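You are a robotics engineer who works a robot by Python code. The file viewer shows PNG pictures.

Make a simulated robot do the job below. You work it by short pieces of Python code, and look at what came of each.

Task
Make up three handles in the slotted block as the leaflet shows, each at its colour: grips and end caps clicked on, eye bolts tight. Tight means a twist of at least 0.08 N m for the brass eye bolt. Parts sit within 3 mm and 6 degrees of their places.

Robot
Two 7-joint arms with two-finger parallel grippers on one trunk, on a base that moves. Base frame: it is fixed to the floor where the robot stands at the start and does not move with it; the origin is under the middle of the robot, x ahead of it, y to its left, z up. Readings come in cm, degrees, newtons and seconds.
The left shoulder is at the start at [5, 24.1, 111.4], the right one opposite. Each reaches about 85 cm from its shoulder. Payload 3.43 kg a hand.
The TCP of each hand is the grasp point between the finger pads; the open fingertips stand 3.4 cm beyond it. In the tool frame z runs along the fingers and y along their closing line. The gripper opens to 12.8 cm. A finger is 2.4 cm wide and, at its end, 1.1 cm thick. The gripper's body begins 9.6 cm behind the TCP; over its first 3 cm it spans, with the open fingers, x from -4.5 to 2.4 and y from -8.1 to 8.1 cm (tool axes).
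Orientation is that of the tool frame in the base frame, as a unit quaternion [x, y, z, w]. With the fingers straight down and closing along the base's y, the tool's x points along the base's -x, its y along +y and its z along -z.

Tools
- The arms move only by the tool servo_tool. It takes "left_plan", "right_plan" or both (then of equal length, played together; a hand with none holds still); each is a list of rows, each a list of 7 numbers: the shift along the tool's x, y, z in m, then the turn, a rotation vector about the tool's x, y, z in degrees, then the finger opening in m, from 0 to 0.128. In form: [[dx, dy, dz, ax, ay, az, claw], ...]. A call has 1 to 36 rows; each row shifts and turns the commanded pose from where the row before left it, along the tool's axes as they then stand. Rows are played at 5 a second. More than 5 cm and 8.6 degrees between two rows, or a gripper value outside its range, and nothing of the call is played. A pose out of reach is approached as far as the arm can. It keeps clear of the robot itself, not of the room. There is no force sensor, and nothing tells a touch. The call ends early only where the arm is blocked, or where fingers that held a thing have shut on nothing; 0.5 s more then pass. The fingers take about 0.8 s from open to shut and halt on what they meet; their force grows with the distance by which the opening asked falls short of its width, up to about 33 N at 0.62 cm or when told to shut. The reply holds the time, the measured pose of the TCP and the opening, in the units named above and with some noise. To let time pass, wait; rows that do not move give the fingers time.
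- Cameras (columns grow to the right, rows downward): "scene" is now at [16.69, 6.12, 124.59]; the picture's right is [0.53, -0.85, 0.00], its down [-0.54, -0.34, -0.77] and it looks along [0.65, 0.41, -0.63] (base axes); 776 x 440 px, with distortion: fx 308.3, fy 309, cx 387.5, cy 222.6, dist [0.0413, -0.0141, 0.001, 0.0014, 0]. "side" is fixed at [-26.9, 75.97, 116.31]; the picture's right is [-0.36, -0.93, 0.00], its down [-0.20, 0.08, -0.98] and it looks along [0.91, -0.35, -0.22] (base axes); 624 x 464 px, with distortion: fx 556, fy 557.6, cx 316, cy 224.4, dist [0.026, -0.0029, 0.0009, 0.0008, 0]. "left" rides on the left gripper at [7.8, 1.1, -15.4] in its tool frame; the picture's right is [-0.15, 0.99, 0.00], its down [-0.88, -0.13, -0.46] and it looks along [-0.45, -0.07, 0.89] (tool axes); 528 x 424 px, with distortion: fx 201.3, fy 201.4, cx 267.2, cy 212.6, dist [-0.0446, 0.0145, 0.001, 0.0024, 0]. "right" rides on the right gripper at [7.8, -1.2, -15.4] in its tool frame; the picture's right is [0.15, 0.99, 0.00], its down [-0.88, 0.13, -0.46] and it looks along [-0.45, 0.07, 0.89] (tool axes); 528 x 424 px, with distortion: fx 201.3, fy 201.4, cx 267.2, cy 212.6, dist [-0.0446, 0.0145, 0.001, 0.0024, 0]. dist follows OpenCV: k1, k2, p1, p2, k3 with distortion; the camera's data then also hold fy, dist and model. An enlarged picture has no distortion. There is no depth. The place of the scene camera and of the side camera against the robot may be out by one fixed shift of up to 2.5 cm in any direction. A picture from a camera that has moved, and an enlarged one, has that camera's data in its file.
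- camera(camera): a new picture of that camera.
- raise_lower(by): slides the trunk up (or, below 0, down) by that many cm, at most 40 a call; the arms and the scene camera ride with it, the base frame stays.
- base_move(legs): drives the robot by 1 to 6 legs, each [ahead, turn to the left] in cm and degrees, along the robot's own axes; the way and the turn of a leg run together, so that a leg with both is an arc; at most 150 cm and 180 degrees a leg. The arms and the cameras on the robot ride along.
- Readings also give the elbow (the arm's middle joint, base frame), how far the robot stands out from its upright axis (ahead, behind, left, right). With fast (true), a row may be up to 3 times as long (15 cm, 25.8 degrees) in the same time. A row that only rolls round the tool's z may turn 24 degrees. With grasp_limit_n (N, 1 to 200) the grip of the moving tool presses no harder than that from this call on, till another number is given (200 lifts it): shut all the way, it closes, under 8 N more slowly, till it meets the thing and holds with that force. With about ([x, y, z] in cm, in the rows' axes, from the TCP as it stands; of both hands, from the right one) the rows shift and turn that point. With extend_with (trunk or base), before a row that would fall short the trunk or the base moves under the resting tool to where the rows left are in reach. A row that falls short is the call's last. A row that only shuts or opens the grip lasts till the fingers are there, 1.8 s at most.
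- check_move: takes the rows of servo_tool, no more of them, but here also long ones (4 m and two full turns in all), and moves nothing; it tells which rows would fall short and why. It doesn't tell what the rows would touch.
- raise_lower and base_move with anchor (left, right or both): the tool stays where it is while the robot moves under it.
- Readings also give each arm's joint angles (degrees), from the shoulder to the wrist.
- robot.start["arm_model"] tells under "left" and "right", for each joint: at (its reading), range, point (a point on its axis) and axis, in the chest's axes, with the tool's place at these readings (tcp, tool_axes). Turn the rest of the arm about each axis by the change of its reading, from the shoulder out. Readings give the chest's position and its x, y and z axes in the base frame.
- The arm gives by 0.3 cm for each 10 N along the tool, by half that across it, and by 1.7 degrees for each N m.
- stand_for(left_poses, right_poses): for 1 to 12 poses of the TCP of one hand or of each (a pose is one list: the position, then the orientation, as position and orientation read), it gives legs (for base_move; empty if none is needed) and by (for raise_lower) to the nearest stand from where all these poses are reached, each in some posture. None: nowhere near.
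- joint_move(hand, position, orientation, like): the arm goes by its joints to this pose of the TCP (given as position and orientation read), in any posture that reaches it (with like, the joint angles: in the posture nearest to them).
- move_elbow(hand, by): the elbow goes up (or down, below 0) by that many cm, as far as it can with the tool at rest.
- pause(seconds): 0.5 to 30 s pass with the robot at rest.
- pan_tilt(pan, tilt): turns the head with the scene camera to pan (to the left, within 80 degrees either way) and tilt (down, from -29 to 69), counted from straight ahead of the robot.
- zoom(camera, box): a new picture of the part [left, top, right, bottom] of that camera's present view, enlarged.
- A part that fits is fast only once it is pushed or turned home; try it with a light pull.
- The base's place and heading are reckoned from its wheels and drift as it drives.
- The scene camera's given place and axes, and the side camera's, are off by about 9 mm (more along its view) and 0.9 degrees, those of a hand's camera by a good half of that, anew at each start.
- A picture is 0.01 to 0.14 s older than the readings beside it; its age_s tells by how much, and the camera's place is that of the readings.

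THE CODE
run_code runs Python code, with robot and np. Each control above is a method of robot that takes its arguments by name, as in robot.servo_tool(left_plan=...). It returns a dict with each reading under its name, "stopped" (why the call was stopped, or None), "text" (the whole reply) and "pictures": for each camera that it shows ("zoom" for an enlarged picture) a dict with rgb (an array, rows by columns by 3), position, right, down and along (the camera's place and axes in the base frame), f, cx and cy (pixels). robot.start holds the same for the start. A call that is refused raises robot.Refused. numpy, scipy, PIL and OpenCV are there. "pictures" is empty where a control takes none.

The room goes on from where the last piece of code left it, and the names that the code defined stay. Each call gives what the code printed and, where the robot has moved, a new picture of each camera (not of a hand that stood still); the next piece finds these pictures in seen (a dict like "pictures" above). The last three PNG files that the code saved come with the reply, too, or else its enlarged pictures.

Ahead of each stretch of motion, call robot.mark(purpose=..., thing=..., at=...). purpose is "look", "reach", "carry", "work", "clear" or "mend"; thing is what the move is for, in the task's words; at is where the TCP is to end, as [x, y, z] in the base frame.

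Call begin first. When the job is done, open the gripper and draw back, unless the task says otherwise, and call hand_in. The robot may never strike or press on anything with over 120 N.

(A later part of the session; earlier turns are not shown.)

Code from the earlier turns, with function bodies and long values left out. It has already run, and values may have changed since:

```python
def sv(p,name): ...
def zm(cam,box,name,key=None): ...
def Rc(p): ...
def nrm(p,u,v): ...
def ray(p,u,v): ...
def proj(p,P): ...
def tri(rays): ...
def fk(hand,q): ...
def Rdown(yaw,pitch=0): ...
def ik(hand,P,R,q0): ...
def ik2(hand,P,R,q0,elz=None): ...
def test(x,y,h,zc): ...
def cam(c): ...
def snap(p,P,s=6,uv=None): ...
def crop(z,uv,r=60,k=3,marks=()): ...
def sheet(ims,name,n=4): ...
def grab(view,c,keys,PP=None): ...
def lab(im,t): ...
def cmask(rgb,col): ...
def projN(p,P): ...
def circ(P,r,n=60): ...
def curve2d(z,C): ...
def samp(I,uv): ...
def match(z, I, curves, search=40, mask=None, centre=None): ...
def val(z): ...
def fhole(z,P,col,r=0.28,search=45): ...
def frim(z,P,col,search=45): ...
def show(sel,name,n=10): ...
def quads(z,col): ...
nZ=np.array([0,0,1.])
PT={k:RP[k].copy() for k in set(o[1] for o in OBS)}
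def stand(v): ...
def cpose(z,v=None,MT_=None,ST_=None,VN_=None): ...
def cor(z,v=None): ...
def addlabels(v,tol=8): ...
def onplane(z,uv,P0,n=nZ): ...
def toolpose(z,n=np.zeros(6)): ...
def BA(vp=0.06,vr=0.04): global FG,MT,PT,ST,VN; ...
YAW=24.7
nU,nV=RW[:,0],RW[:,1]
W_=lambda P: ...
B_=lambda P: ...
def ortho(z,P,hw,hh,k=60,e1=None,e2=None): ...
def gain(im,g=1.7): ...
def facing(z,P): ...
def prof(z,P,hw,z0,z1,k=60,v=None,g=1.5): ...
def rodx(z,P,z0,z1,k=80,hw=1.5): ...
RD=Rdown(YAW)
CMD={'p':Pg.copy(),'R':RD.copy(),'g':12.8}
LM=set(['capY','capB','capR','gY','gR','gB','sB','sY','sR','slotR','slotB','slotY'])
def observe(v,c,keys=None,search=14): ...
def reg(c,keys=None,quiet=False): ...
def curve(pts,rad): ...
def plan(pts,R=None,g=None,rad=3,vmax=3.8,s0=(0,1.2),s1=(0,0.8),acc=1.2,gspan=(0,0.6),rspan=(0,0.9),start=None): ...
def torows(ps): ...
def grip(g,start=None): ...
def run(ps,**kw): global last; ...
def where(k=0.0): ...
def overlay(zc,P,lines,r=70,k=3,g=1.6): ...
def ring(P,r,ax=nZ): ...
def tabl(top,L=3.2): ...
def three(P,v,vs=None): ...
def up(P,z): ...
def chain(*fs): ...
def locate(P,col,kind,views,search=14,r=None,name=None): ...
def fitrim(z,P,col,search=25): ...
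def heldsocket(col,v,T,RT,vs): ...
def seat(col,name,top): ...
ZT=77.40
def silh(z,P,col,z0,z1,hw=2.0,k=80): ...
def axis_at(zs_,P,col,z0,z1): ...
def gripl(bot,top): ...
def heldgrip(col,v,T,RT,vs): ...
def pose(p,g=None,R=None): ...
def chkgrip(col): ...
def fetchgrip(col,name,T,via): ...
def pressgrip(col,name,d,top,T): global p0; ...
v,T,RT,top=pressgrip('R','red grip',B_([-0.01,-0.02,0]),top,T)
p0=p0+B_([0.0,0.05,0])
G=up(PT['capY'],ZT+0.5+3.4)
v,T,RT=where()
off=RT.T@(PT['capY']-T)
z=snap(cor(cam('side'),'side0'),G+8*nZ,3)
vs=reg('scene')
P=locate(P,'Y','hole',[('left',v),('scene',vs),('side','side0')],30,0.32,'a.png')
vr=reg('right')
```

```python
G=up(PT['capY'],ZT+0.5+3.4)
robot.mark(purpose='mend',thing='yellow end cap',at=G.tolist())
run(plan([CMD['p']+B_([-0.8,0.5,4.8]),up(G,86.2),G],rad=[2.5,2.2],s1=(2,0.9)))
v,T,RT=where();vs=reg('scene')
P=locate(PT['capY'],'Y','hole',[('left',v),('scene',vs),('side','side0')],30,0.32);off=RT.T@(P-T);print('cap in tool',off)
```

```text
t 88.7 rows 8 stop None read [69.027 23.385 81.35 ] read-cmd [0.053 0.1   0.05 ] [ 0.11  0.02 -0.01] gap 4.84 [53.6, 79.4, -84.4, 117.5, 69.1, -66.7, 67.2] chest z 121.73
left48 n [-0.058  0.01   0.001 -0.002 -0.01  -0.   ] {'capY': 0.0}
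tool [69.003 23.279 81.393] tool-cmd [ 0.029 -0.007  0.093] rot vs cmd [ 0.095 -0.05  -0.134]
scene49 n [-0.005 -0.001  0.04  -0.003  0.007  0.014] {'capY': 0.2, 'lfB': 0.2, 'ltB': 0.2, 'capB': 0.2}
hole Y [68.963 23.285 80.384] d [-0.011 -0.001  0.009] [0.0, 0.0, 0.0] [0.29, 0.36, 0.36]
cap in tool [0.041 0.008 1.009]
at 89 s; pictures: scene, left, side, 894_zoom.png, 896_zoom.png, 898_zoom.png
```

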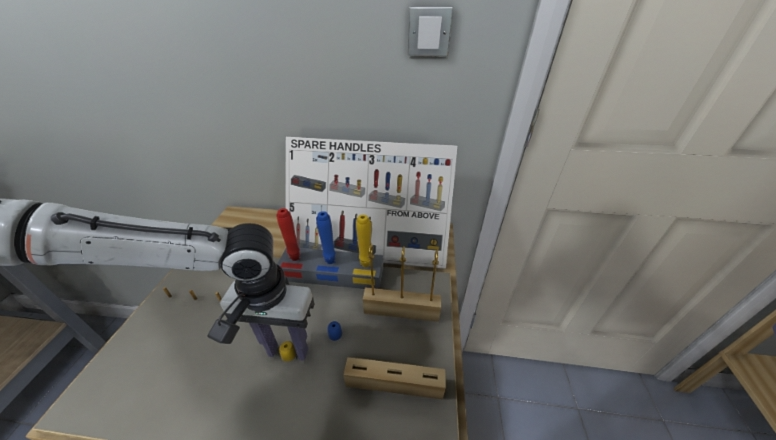

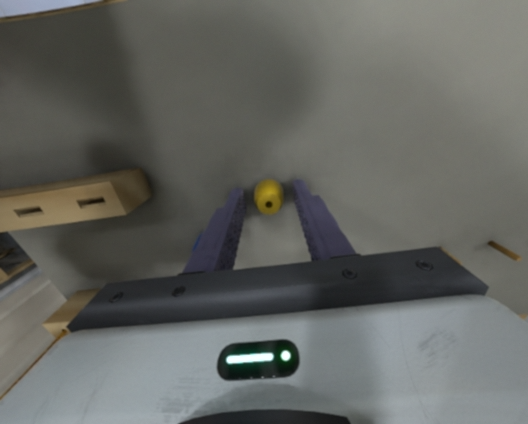

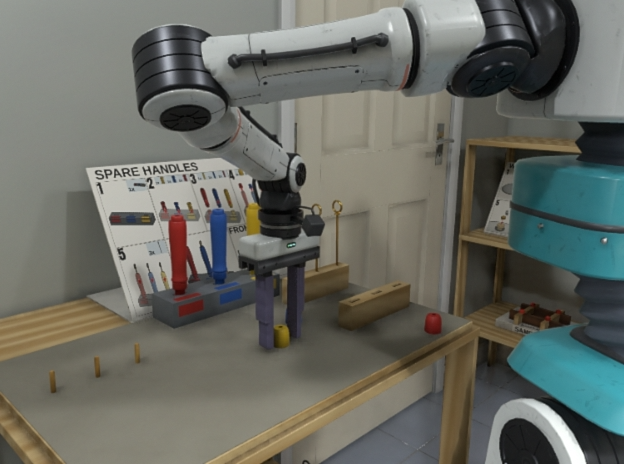

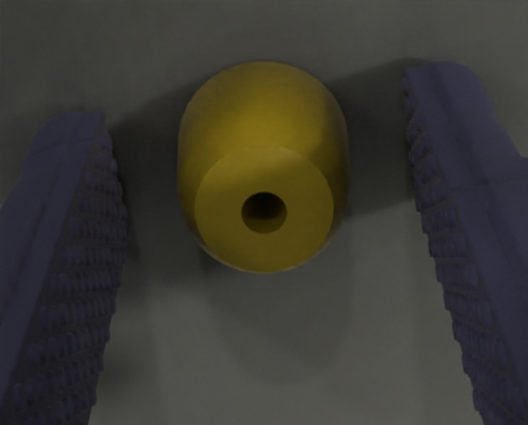

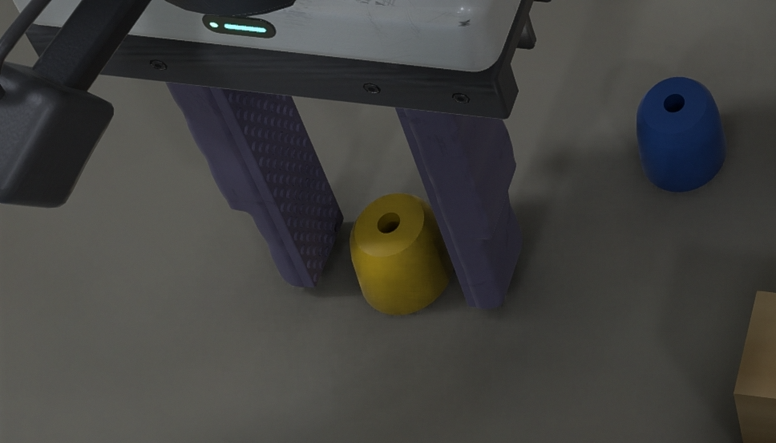

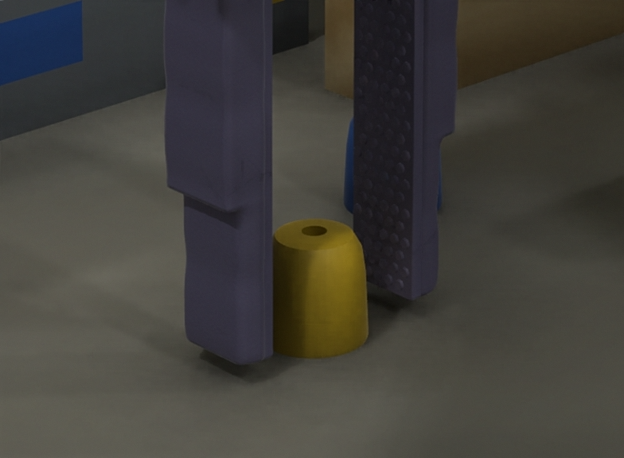

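```python
for c in 'RBY': PT['t'+c]=locate(PT['k'+c]+11.8*nZ,c,'hole',[('scene',vs),('side','side0')],30,0.42)
def heldcap(col):
    global vs
    v,T,RT=where();vs=reg('scene');top=locate(T+RT@off,col,'hole',[('left',v),('scene',vs)],25,0.32);print('top in tool',RT.T@(top-T),'top-grip',W_(top-PT['t'+col]))
    bot=top-2.99*nZ;zz=three(bot,v,vs)
    sheet([overlay(z,bot+nZ,[ring(bot,1.43),ring(top,0.32),ring(PT['t'+col],1.05)],r=100,k=2) for z in zz],'a.png',3);return v,T,RT,top
robot.mark(purpose='reach',thing='yellow end cap',at=CMD['p'].tolist())
run([pose(CMD['p']-0.15*nZ,0)],grasp_limit_n=200);LM.discard('capY');off[2]-=0.15
H=PT['tY']+(0.5+2.99)*nZ-RD@off
robot.mark(purpose='carry',thing='yellow end cap',at=H.tolist())
run(plan([up(CMD['p'],87),B_([77,18.5,103.3]),up(H,103.3),H],rad=[3,6,2.2],s1=(0.5,0.6)))
v,T,RT,top=heldcap('Y')
```

```text
hole R [89.481 28.695 95.906] d [-0.018  0.013 -0.006] [0.0, 0.0] [0.45, 0.42]
hole B [89.459 20.168 95.906] d [ 0.012 -0.005 -0.012] [0.0, 0.0] [0.45, 0.4]
hole Y [89.478 11.761 95.88 ] d [ 0.032  0.02  -0.041] [0.0, 0.0] [0.49, 0.39]
t 89.7 rows 1 stop None read [68.939 23.624 81.18 ] read-cmd [-0.035  0.338  0.03 ] [ 0.14 -0.09 -0.01] gap 2.81 [53.4, 79.4, -84.4, 117.4, 68.9, -66.4, 67.3] chest z 121.72
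t 92.9 rows 14 stop None read [ 89.385  11.886 100.27 ] read-cmd [-0.134  0.133  0.041] [ 0.14 -0.09 -0.01] gap 2.81 [82.9, 45.6, -73.3, 69.1, 81.1, -98.9, 47.3] chest z 121.6
left50 n [-0.182 -0.073 -0.012  0.019 -0.062  0.024] {'ltR': 0.1, 'ltY': 0.9, 'ltB': 0.3, 'capB': 0.3}
tool [ 89.501  11.71  100.255] tool-cmd [-0.018 -0.043  0.026] rot vs cmd [ 0.077 -0.045 -0.076]
scene51 n [-0.005  0.001  0.023  0.001  0.007  0.009] {'lfR': 0.1, 'ltR': 0.4, 'lfB': 0.2, 'ltB': 0.1, 'capB': 0.0}
hole Y [89.488 11.713 99.402] d [ 0.027 -0.004  0.006] [0.0, 0.0] [0.25, 0.26]
top in tool [0.014 0.004 0.853] top-grip [ 0.01  -0.048  3.522]
at 93 s; pictures: scene, left, side, a.png
```

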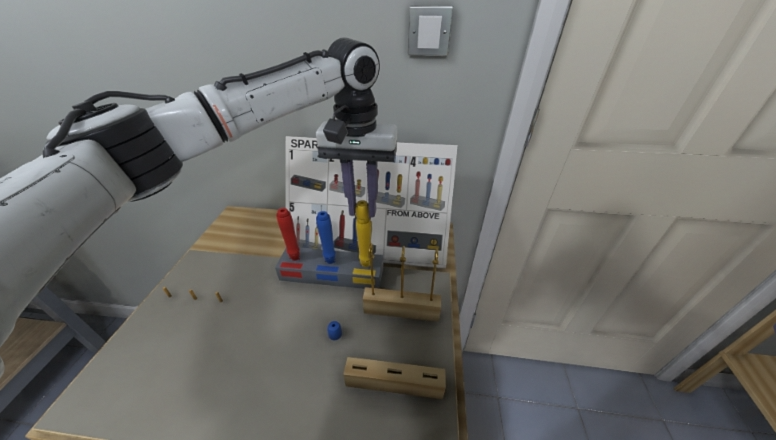

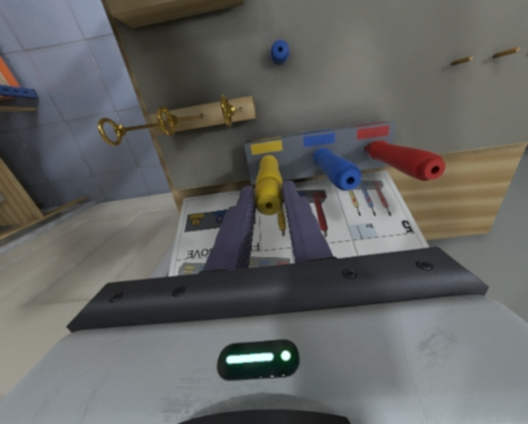

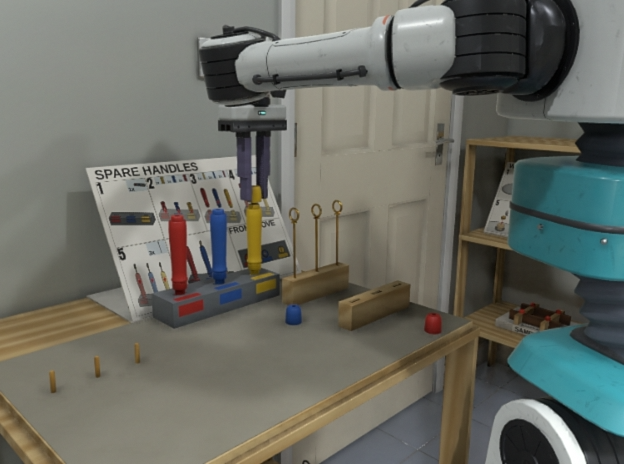

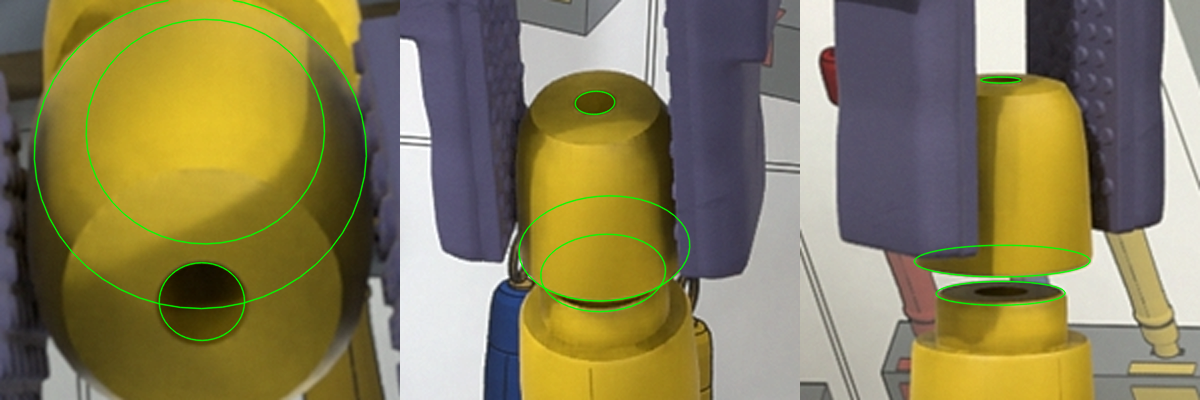

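```python
def chkcap(col,name='a.png'):
    v,T,RT=where();top=locate(T+RT@off,col,'hole',[('left',v),('scene',vs)],30,0.32);print('top in tool',RT.T@(top-T),'top-grip',W_(top-PT['t'+col]))
    zz=three(PT['t'+col],v,vs);z2=cor(snap(cor(cam('side'),'side0'),PT['k'+col]),'side0')
    sheet([gain(crop(z,proj(z,PT['t'+col]),80,3)) for z in zz[1:]]+[gain(crop(z2,proj(z2,PT['k'+col]-nZ),80,3))],name,3);return v,T,RT,top
def setcap(col,name,d,top,T):
    global p0
    h=top[2]-PT['t'+col][2]-2.2;p0=up(CMD['p']+d,T[2]-h)
    robot.mark(purpose='work',thing=name,at=p0.tolist())
    run([pose(p0+a*nZ) for a in(h-0.3,0.7,0.45,0.2,-0.05)])
    v,T,RT,top=chkcap(col,'a.png');assert top[2]-PT['t'+col][2]<2.5
setcap('Y','yellow end cap',B_([-0.01,0.03,0]),top,T)
run([pose(p0+a*nZ) for a in(-0.35,-0.65,-0.9)])
v,T,RT,top=chkcap('Y','b.png')
```

```text
t 94.1 rows 5 stop None read [89.38  11.779 98.91 ] read-cmd [-0.13  -0.005  0.027] [ 0.14 -0.09 -0.01] gap 2.81 [81.5, 45.7, -73.3, 69.3, 80.7, -97.5, 47.3] chest z 121.6
left52 n [-0.009 -0.054 -0.114  0.039 -0.017  0.039] {'ltR': 0.1, 'ltY': 0.3, 'ltB': 0.2, 'capB': 0.4}
tool [89.434 11.735 99.071] tool-cmd [-0.075 -0.049  0.188] rot vs cmd [ 0.122 -0.166 -0.031]
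hole Y [89.406 11.744 98.251] d [0.011 0.004 0.038] [0.0, 0.0] [0.25, 0.27]
top in tool [0.03  0.012 0.82 ] top-grip [-0.072 -0.017  2.371]
t 94.9 rows 3 stop None read [89.428 11.933 99.   ] read-cmd [-0.081  0.149  0.967] [ 0.21 -0.42 -0.12] gap 2.81 [81.3, 45.6, -73.3, 69.2, 80.3, -97.3, 47.2] chest z 121.8
left53 n [-0.039 -0.025  0.006 -0.012  0.029 -0.051] {'ltR': 0.5, 'ltY': 0.3, 'ltB': 0.2, 'capB': 0.4}
tool [89.472 11.719 98.984] tool-cmd [-0.037 -0.064  0.951] rot vs cmd [ 0.134 -0.349 -0.038]
hole Y [89.479 11.712 98.132] d [ 0.042 -0.012  0.007] [0.0, 0.0] [0.25, 0.26]
top in tool [-0.001 -0.004  0.852] top-grip [ 0.    -0.049  2.252]
at 95 s; pictures: scene, left, side, a.png, b.png
```

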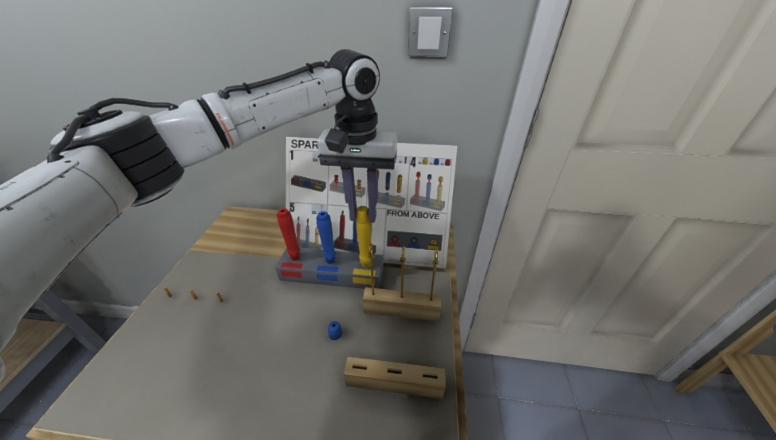

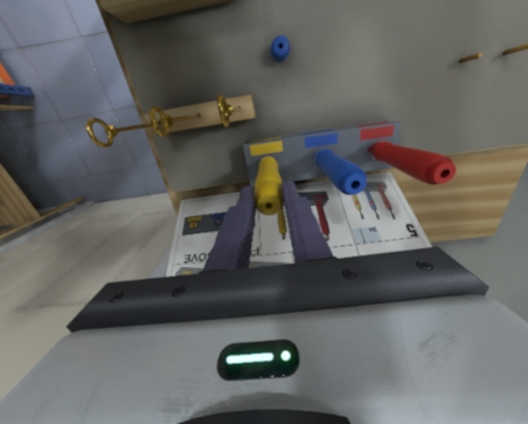

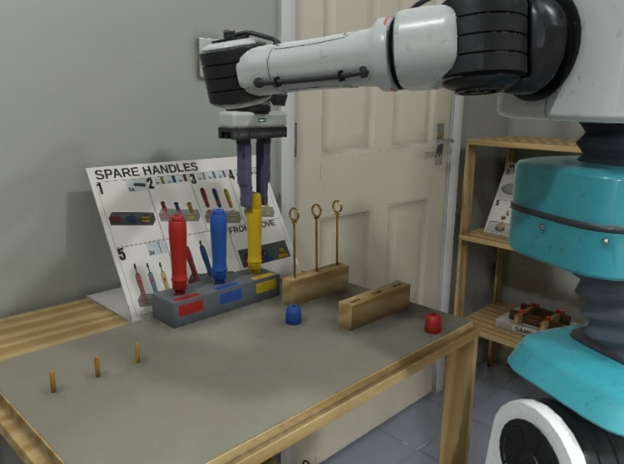

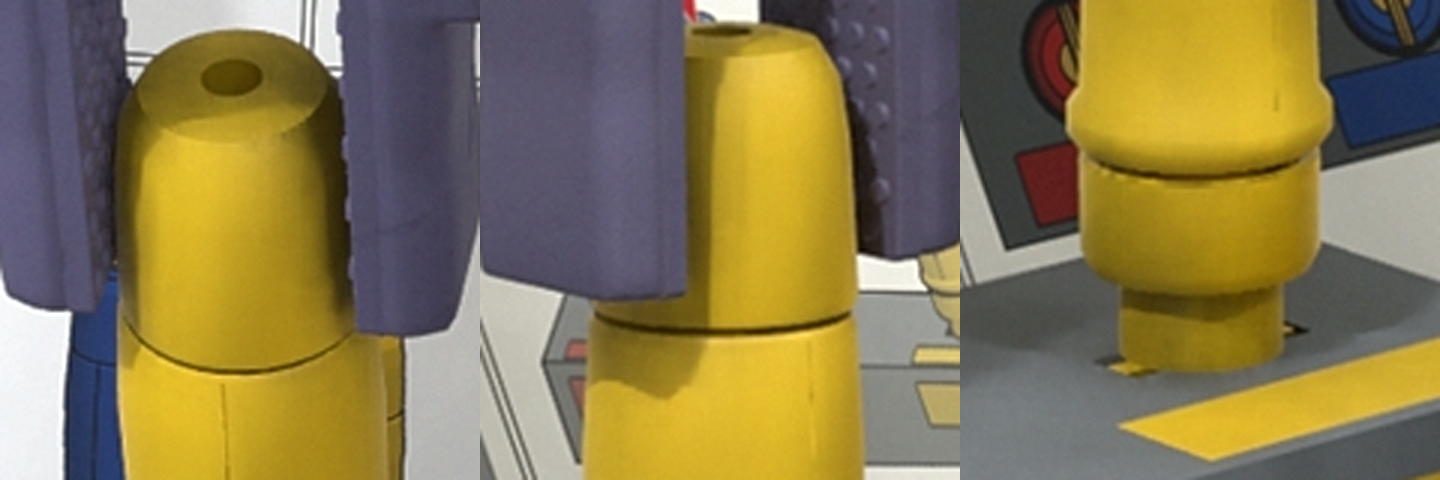

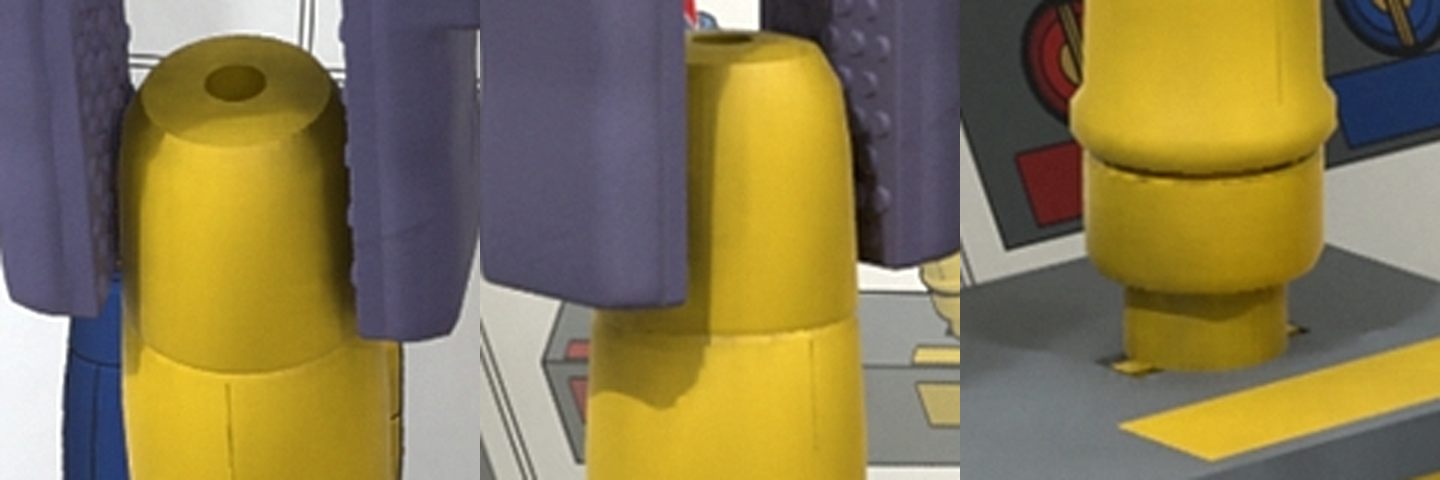

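```python
robot.mark(purpose='work',thing='yellow end cap',at=(p0+0.45*nZ).tolist())
run([pose(p0+a*nZ) for a in(-0.3,0.15,0.45)])
v,T,RT,top=chkcap('Y','a.png')
locate(PT['capB'],'B','hole',[('left',v),('scene',vs),('side','side0')],30,0.32);
```

```text
t 95.7 rows 3 stop None read [89.407 11.91  99.38 ] read-cmd [-0.102  0.126 -0.003] [ 0.14 -0.09 -0.01] gap 2.81 [81.7, 45.8, -72.9, 69.3, 80.5, -98.0, 47.2] chest z 121.81
left54 n [-0.071  0.02  -0.163  0.009 -0.011  0.029] {'ltR': 0.3, 'ltY': 0.6, 'ltB': 0.2, 'capB': 0.3}
tool [89.528 11.827 99.36 ] tool-cmd [ 0.019  0.044 -0.023] rot vs cmd [ 0.189 -0.093 -0.065]
hole Y [89.536 11.817 98.504] d [ 0.047 -0.015  0.003] [0.0, 0.0] [0.25, 0.26]
top in tool [-0.006 -0.007  0.856] top-grip [0.057 0.056 2.624]
hole B [74.113 15.539 80.383] d [ 0.004 -0.003 -0.   ] [0.01, 0.01, 0.01] [0.44, 0.45, 0.39]
at 96 s; pictures: scene, left, side, a.png
```

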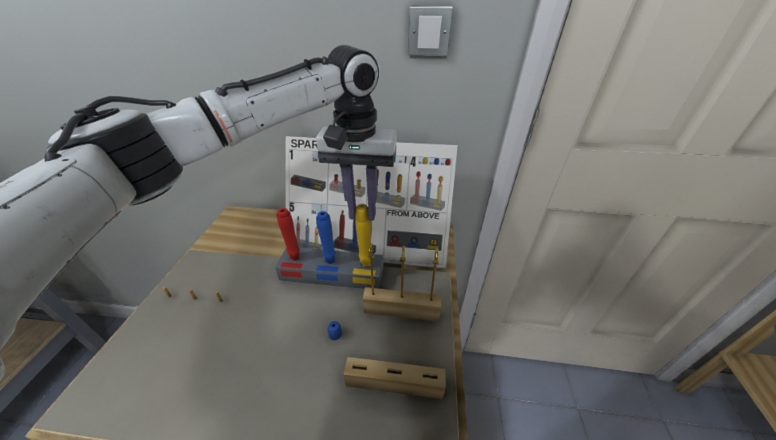

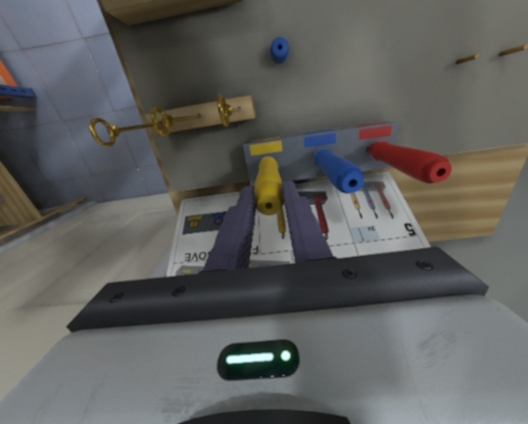

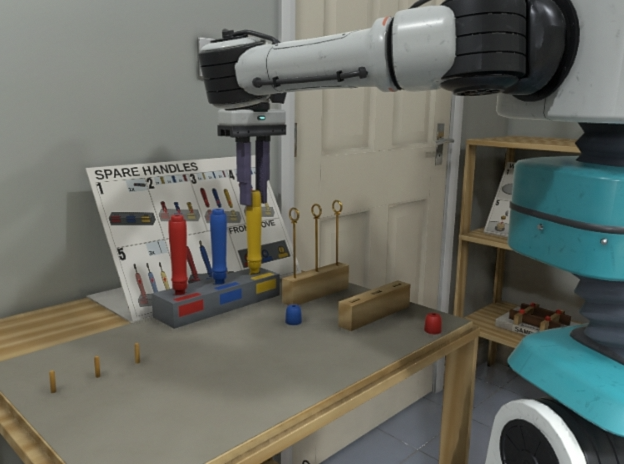

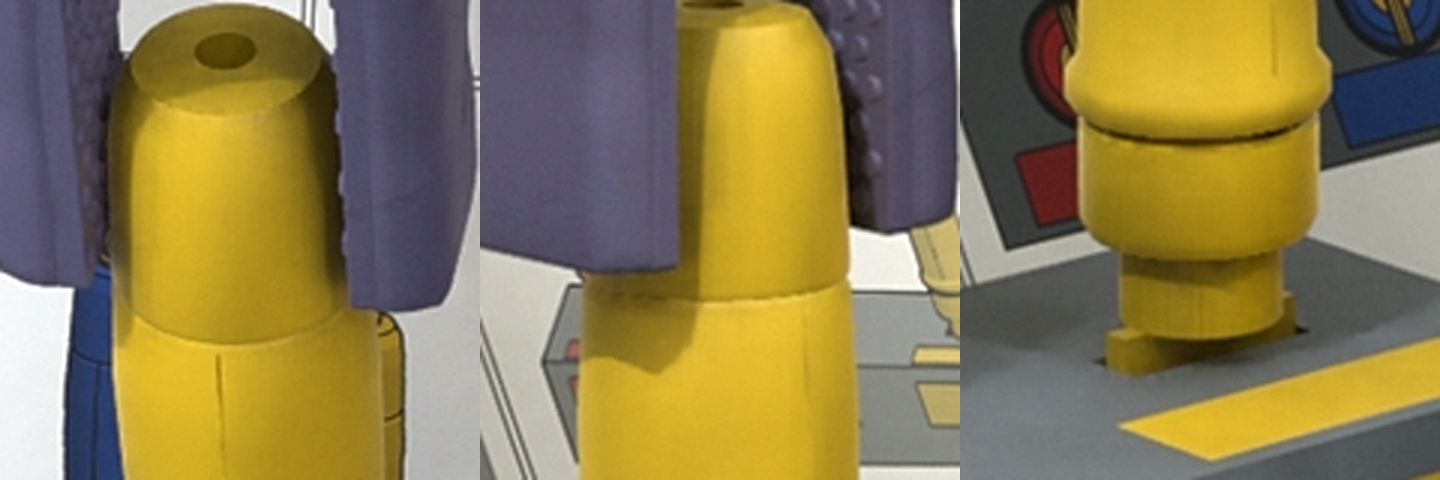

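```python
def letgo(name):
    robot.mark(purpose='clear',thing=name,at=p0.tolist())
    run([pose(p0+0.15*nZ),pose(p0-0.05*nZ),pose(p0-0.05*nZ,4.8)])
letgo('yellow end cap')
G=up(PT['capB'],ZT+0.35+3.4)
robot.mark(purpose='reach',thing='blue end cap',at=G.tolist())
run(plan([up(CMD['p']-2.5*nU,103.5),up(G,102.5),up(G,85.5)],R=Rdown(YAW-25),rad=[2.5,6],s1=(0,1.2),rspan=(0.2,0.7)))
v,T,RT=where();vs=reg('scene')
P=locate(PT['capB'],'B','hole',[('left',v),('scene',vs),('side','side0')],30,0.32,'b.png');off=RT.T@(P-T);print('cap in tool',off)
z=snap(cor(cam('scene'),vs),PT['e1'],3);sv(z,'a.png')
```

```text
t 96.8 rows 3 stop None read [89.408 12.008 98.85 ] read-cmd [-0.101  0.225 -0.033] [ 0.14 -0.09 -0.01] gap 4.81 [81.1, 45.9, -73.0, 69.6, 80.4, -97.6, 47.3] chest z 121.82
t 99.4 rows 11 stop None read [74.1   15.604 85.4  ] read-cmd [-0.009  0.062 -0.1  ] [-0.   -0.11 -0.07] gap 4.81 [62.7, 65.3, -80.7, 108.7, 74.0, -79.0, 44.3] chest z 121.83
left55 n [-0.094 -0.073 -0.009  0.024 -0.017  0.038] {'ltR': 0.5, 'lfR': 0.5, 'capB': 0.2}
tool [74.078 15.521 85.352] tool-cmd [-0.031 -0.021 -0.148] rot vs cmd [-0.12  -0.076 -0.121]
scene56 n [ 0.002 -0.005  0.002  0.003  0.001  0.   ] {'capB': 0.0}
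hole B [74.111 15.545 80.384] d [0.002 0.003 0.001] [0.0, 0.0, 0.01] [0.34, 0.4, 0.36]
cap in tool [-0.013  0.025  4.969]
at 99 s; pictures: scene, left, side, b.png, a.png
```

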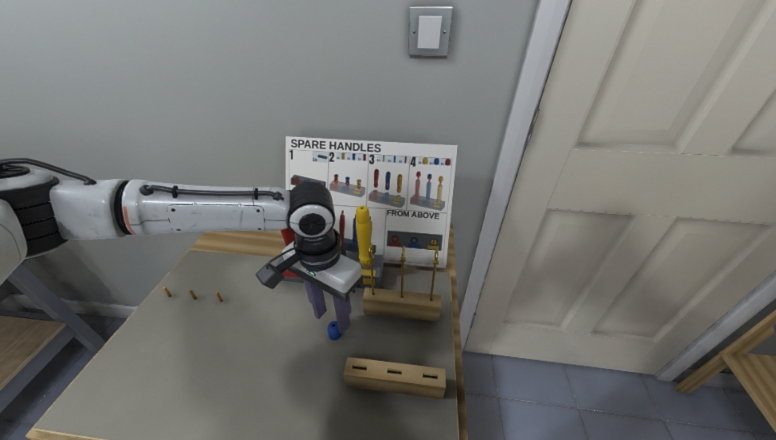

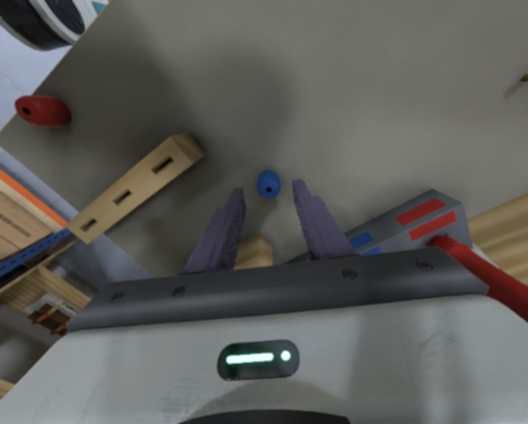

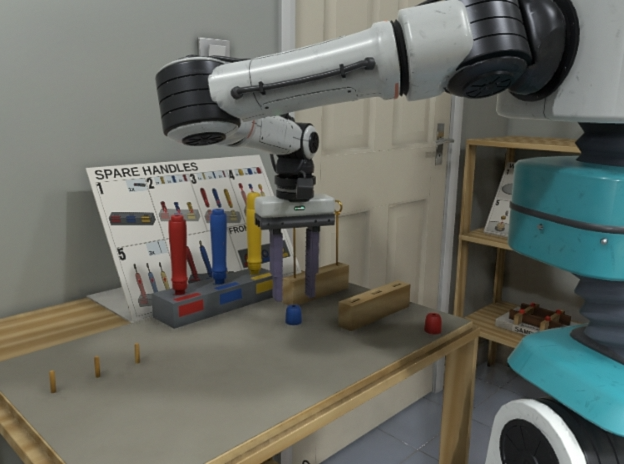

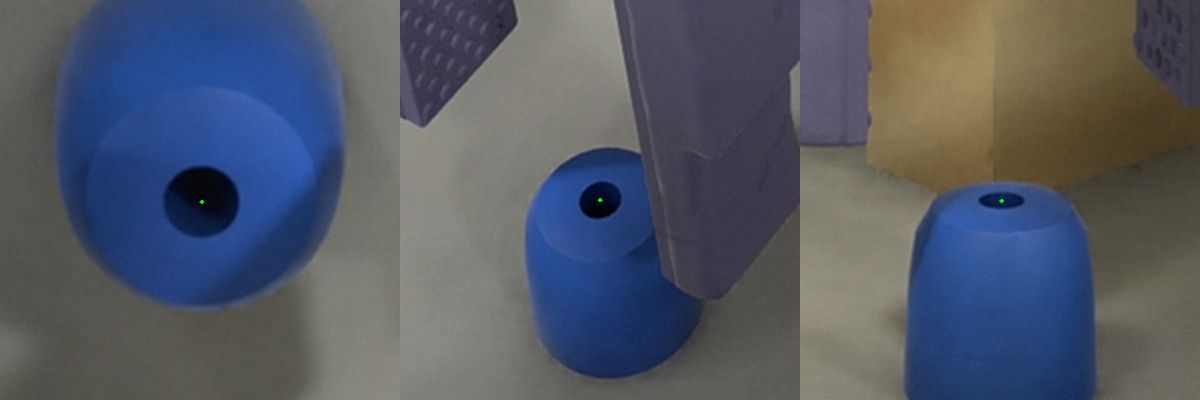

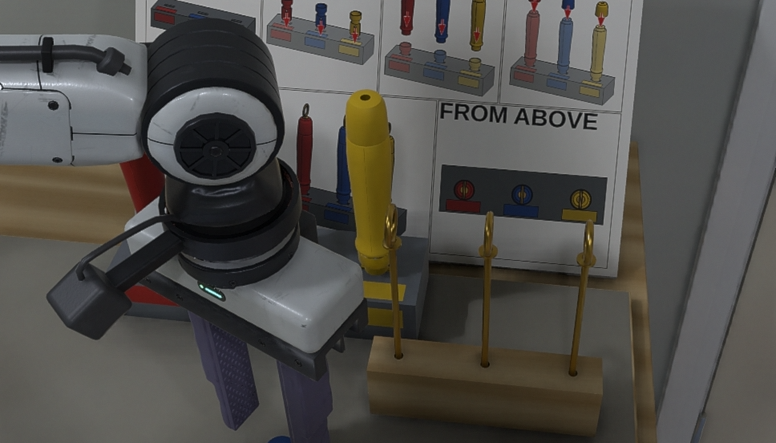

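```python
def fetchcap(col,name,via,rad):
    global off
    robot.mark(purpose='reach',thing=name,at=G.tolist())
    r=run(chain(lambda s:plan([G+0.05*nZ],vmax=2,s1=(1,0.9),start=s),lambda s:grip(0,s)),grasp_limit_n=200);LM.discard('cap'+col);off=np.array([0,0,0.8])
    assert 2.6<r['left_finger_gap']<3
    H=PT['t'+col]+(0.5+2.99)*nZ-RD@off
    robot.mark(purpose='carry',thing=name,at=H.tolist())
    run(plan(via+[up(H,103.3),H],R=RD,rad=rad,s1=(0.5,0.6),rspan=(0.25,0.75)))
fetchcap('B','blue end cap',[up(G,91),B_([79,18,103.3])],[3,6,2.2])
v,T,RT,top=heldcap('B')
```

```text
t 101.3 rows 5 stop None read [74.058 15.777 81.26 ] read-cmd [-0.05   0.235  0.06 ] [-0.   -0.11 -0.07] gap 2.65 [58.4, 63.0, -82.4, 104.9, 70.4, -74.0, 44.0] chest z 121.82
t 104.1 rows 12 stop None read [ 89.416  20.425 100.23 ] read-cmd [-0.043  0.257  0.034] [-0.09 -0.14  0.1 ] gap 2.65 [81.1, 57.0, -72.1, 73.7, 82.2, -98.6, 40.4] chest z 121.85
left57 n [ 0.069 -0.103  0.035  0.024  0.008  0.032] {'ltR': 0.3, 'ltY': 0.2, 'ltB': 0.4}
tool [ 89.375  20.222 100.351] tool-cmd [-0.084  0.055  0.154] rot vs cmd [-0.073 -0.08  -0.003]
scene58 n [ 0.004 -0.006  0.001  0.003  0.003  0.011] {'lfR': 0.1, 'ltR': 0.1, 'lfB': 0.4, 'ltB': 0.4}
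hole B [89.415 20.205 99.531] d [ 0.039 -0.018 -0.02 ] [0.01, 0.01] [0.26, 0.26]
top in tool [-0.039 -0.018  0.82 ] top-grip [-0.044  0.038  3.624]
at 104 s; pictures: scene, left, side, a.png
```

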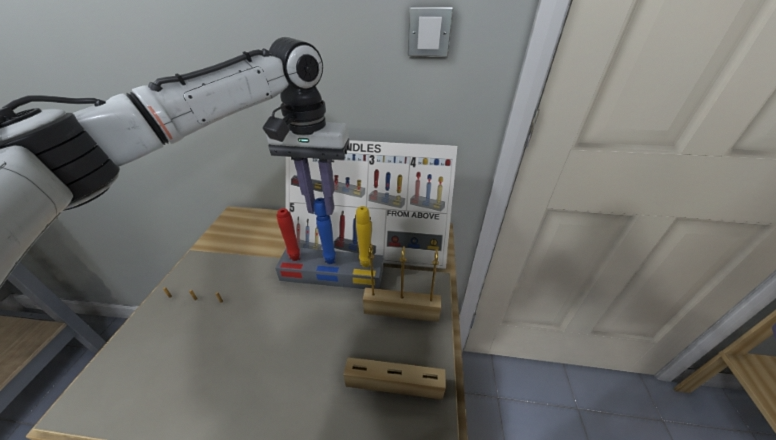

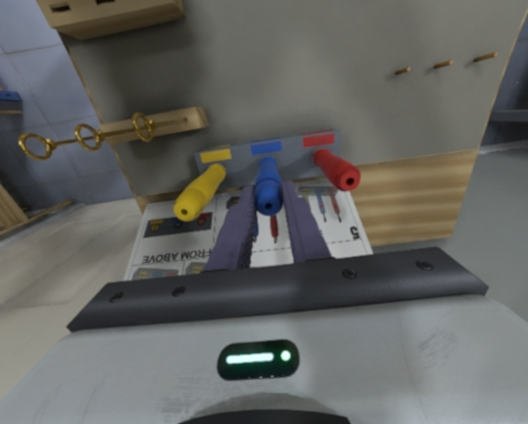

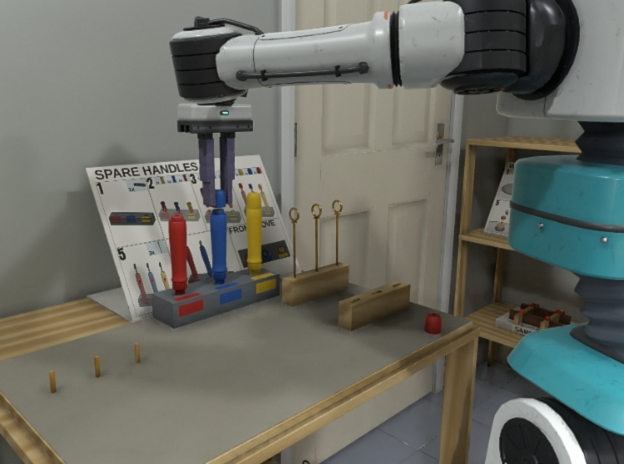

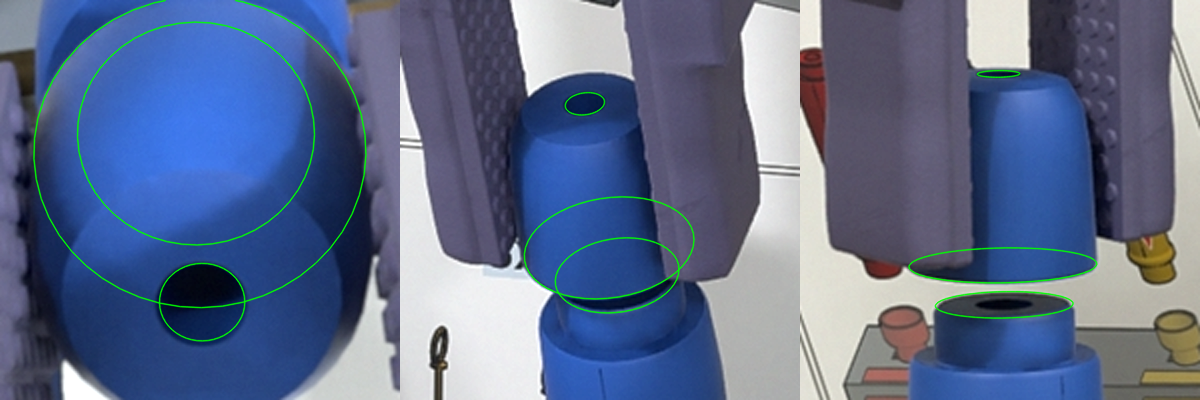

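```python
setcap('B','blue end cap',B_([0.02,-0.02,0]),top,T)
run([pose(p0+a*nZ) for a in(-0.35,-0.65,-0.9,-0.9,-0.3,0.15,0.45)])
v,T,RT,top=chkcap('B','b.png')
vr=reg('right');locate(PT['capR'],'R','hole',[('right',vr),('side','side0')],30,0.32);
```

```text
t 105.6 rows 5 stop None read [89.542 20.268 98.94 ] read-cmd [0.063 0.12  0.063] [-0.09 -0.14  0.21] gap 2.65 [79.7, 56.9, -72.2, 73.5, 81.8, -97.0, 40.3] chest z 121.85
left59 n [ 0.017  0.066  0.038 -0.024 -0.001 -0.006] {'ltR': 0.2, 'ltY': 0.2, 'ltB': 0.5}
tool [89.435 20.114 99.016] tool-cmd [-0.044 -0.034  0.14 ] rot vs cmd [-0.069 -0.225  0.081]
hole B [89.455 20.087 98.26 ] d [ 0.016 -0.028  0.044] [0.0, 0.0] [0.28, 0.26]
top in tool [-0.017 -0.028  0.756] top-grip [-0.004 -0.081  2.354]
t 107.3 rows 7 stop None read [89.335 20.44  99.31 ] read-cmd [-0.144  0.292 -0.067] [-0.09 -0.14  0.21] gap 2.65 [79.9, 56.9, -71.7, 73.6, 81.7, -97.6, 40.3] chest z 121.84
left60 n [-0.003  0.095  0.053 -0.033 -0.008 -0.001] {'ltR': 0.2, 'ltY': 0.1, 'ltB': 0.4}
tool [89.443 20.142 99.424] tool-cmd [-0.036 -0.005  0.048] rot vs cmd [-0.062 -0.138  0.072]
hole B [89.481 20.119 98.631] d [ 0.036 -0.024  0.007] [0.0, 0.0] [0.27, 0.27]
top in tool [-0.036 -0.024  0.793] top-grip [ 0.022 -0.049  2.725]
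right61 n [ 0.068 -0.023 -0.032  0.038  0.017  0.011] {'ltR': 0.4, 'lfR': 0.4, 'capR': 0.2, 'ltB': 0.2, 'lfB': 0.1}
hole R [55.006  0.74  80.377] d [ 0.004  0.004 -0.015] [0.0, 0.0] [0.39, 0.32]
at 107 s; pictures: scene, left, side, a.png, b.png
```

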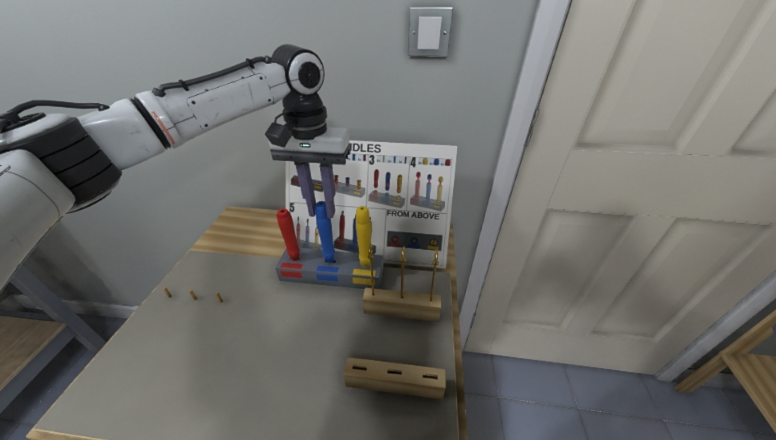

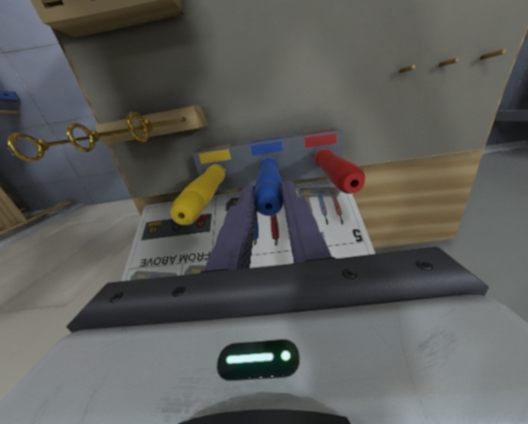

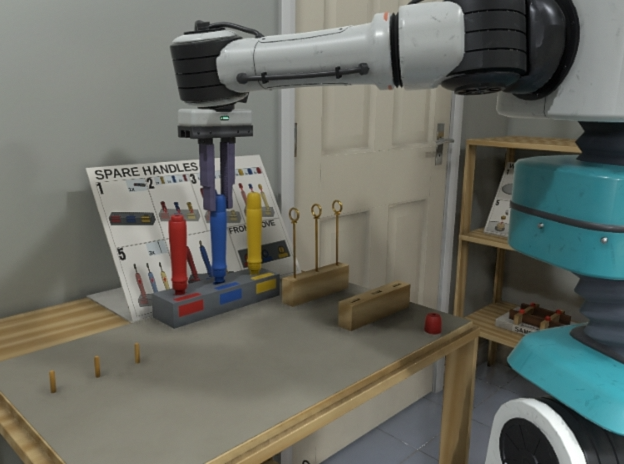

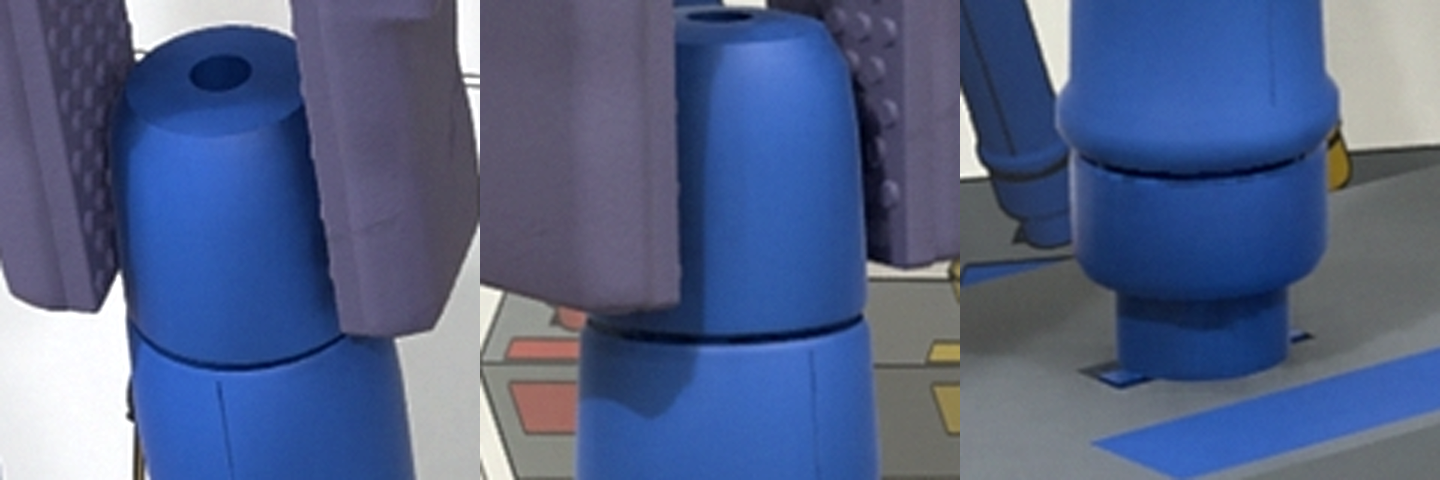

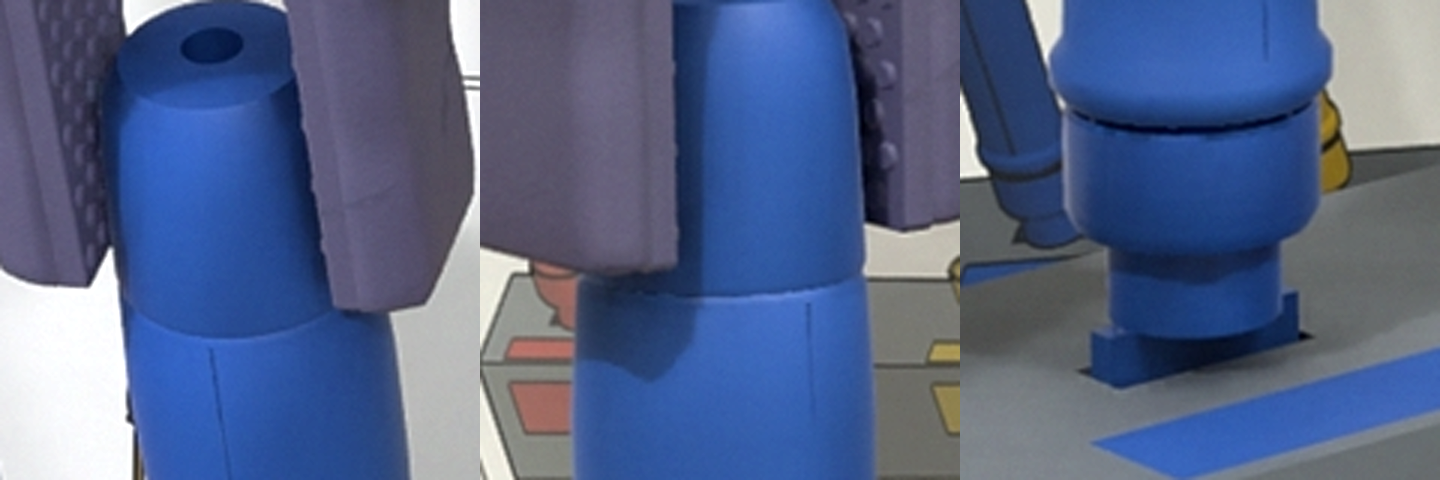

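```python
letgo('blue end cap')
G=up(PT['capR'],ZT+0.35+3.4)
ps=plan([CMD['p']-9*nU+1.5*nZ,up(G,92),up(G,85.5)],rad=[5,4],s1=(0,1.2))
t_=robot.check_move(left_plan=torows(ps))['text'];print(t_);assert 'every row' in t_
robot.mark(purpose='reach',thing='red end cap',at=G.tolist())
run(ps)
v,T,RT=where();vs=reg('scene');vr=reg('right')
P=locate(PT['capR'],'R','hole',[('left',v),('right',vr),('side','side0')],30,0.32,'b.png');off=RT.T@(P-T);print('cap in tool',off)
PT['tR']=locate(PT['tR'],'R','hole',[('scene',vs),('side','side0')],30,0.42)
for c in 'BY': PT['c'+c]=locate(PT['t'+c]+2.22*nZ,c,'hole',[('scene',vs),('side','side0')],30,0.32)
```

```text
t 108.2 rows 3 stop None read [89.484 20.239 98.91 ] read-cmd [0.006 0.091 0.033] [-0.11 -0.02  0.21] gap 4.75 [79.3, 56.8, -71.8, 73.5, 81.6, -97.1, 40.2] chest z 121.85
every row is in reach
t 111.4 rows 14 stop None read [54.821  0.993 85.54 ] read-cmd [-0.181  0.257  0.04 ] [-0.11 -0.02  0.21] gap 4.75 [60.7, 36.5, -88.1, 127.2, 61.8, -91.8, 114.9] chest z 121.85
left62 n [-0.03  -0.023 -0.003  0.005 -0.006 -0.001] {'capR': 0.0}
tool [54.983  0.764 85.498] tool-cmd [-0.019  0.028 -0.002] rot vs cmd [-0.112 -0.059  0.121]
scene63 n [ 0.013 -0.002  0.003  0.002  0.009 -0.001] {'ltB': 0.0}
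right64 n [ 0.017 -0.018 -0.031  0.02   0.04  -0.011] {'ltR': 0.4, 'lfR': 0.7, 'ltB': 0.4, 'lfB': 0.2}
hole R [55.009  0.738 80.377] d [ 0.007  0.003 -0.015] [0.0, 0.0] [0.3, 0.07, 0.3]
cap in tool [-0.021 -0.036  5.121]
hole R [89.483 28.697 95.905] d [ 0.002  0.001 -0.001] [0.0, 0.0] [0.44, 0.43]
hole B [89.47  20.257 98.125] d [ 0.011  0.089 -0.002] [0.0, 0.0] [0.45, 0.37]
few views [0.49, 0.07]
at 111 s; pictures: scene, left, side, b.png
```

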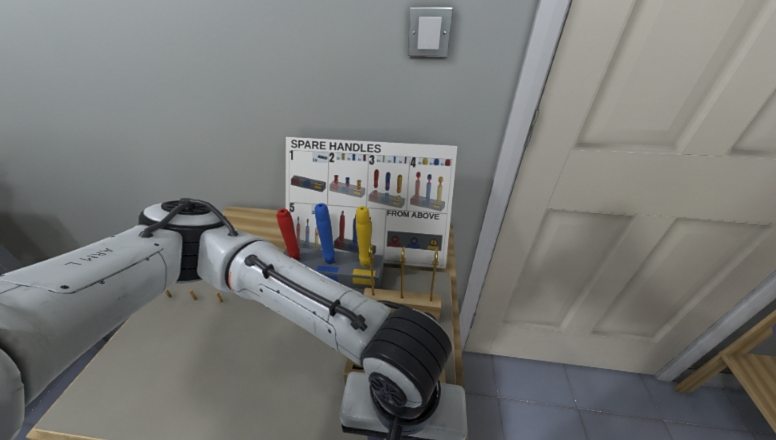

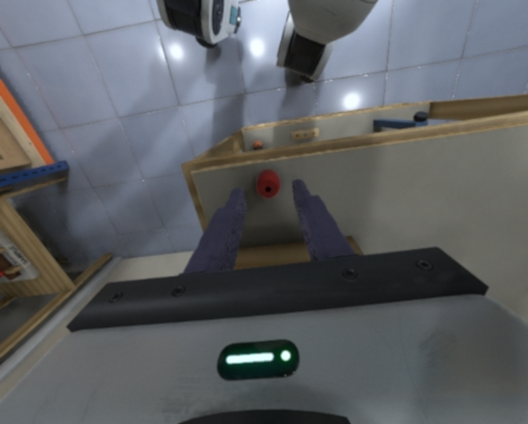

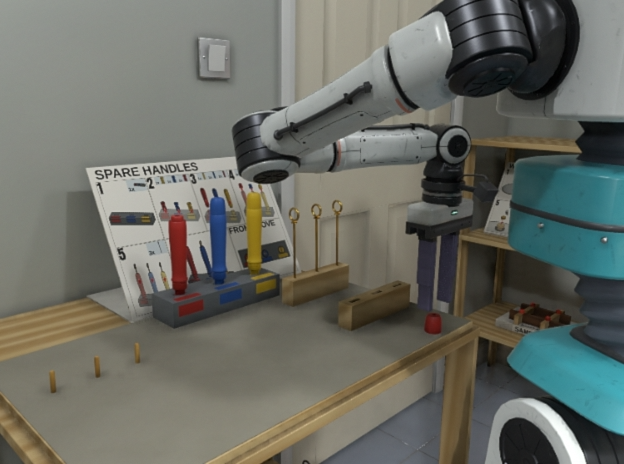

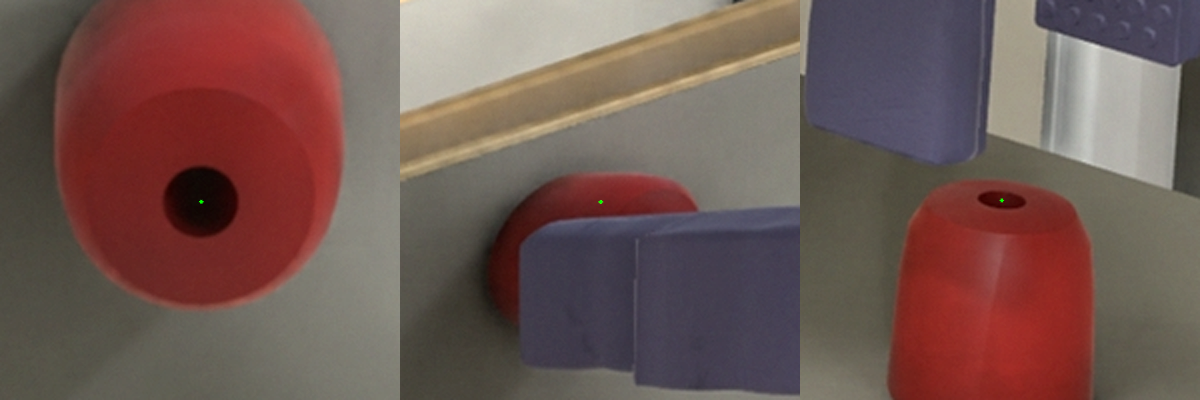

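```python
fetchcap('R','red end cap',[up(G,87.5),B_([80,22,103.3])],[3,7,2.2])
v,T,RT,top=heldcap('R')
```

```text
t 113.5 rows 5 stop None read [55.018  0.968 81.26 ] read-cmd [0.017 0.232 0.06 ] [-0.09 -0.14  0.21] gap 2.74 [57.7, 36.1, -92.3, 122.9, 56.3, -86.8, 113.4] chest z 121.79
t 117.4 rows 18 stop None read [ 89.445  28.865 100.19 ] read-cmd [-0.038  0.168 -0.005] [-0.09 -0.14  0.21] gap 2.74 [80.0, 65.9, -71.1, 72.3, 82.9, -97.9, 30.2] chest z 121.79
left65 n [-0.003 -0.021 -0.005  0.006 -0.022  0.03 ] {'ltR': 0.4, 'ltY': 0.3, 'ltB': 0.7}
tool [ 89.57   28.709 100.325] tool-cmd [0.087 0.012 0.13 ] rot vs cmd [-0.165 -0.101  0.066]
scene66 n [-0.    -0.003  0.007  0.002  0.003  0.014] {'lfR': 0.3, 'ltR': 0.4, 'lfB': 0.2, 'ltB': 0.1}
hole R [89.605 28.706 99.411] d [ 0.034 -0.005 -0.115] [0.0, 0.0] [0.26, 0.26]
top in tool [-0.033 -0.005  0.915] top-grip [0.122 0.009 3.506]
at 117 s; pictures: scene, left, side, a.png
```

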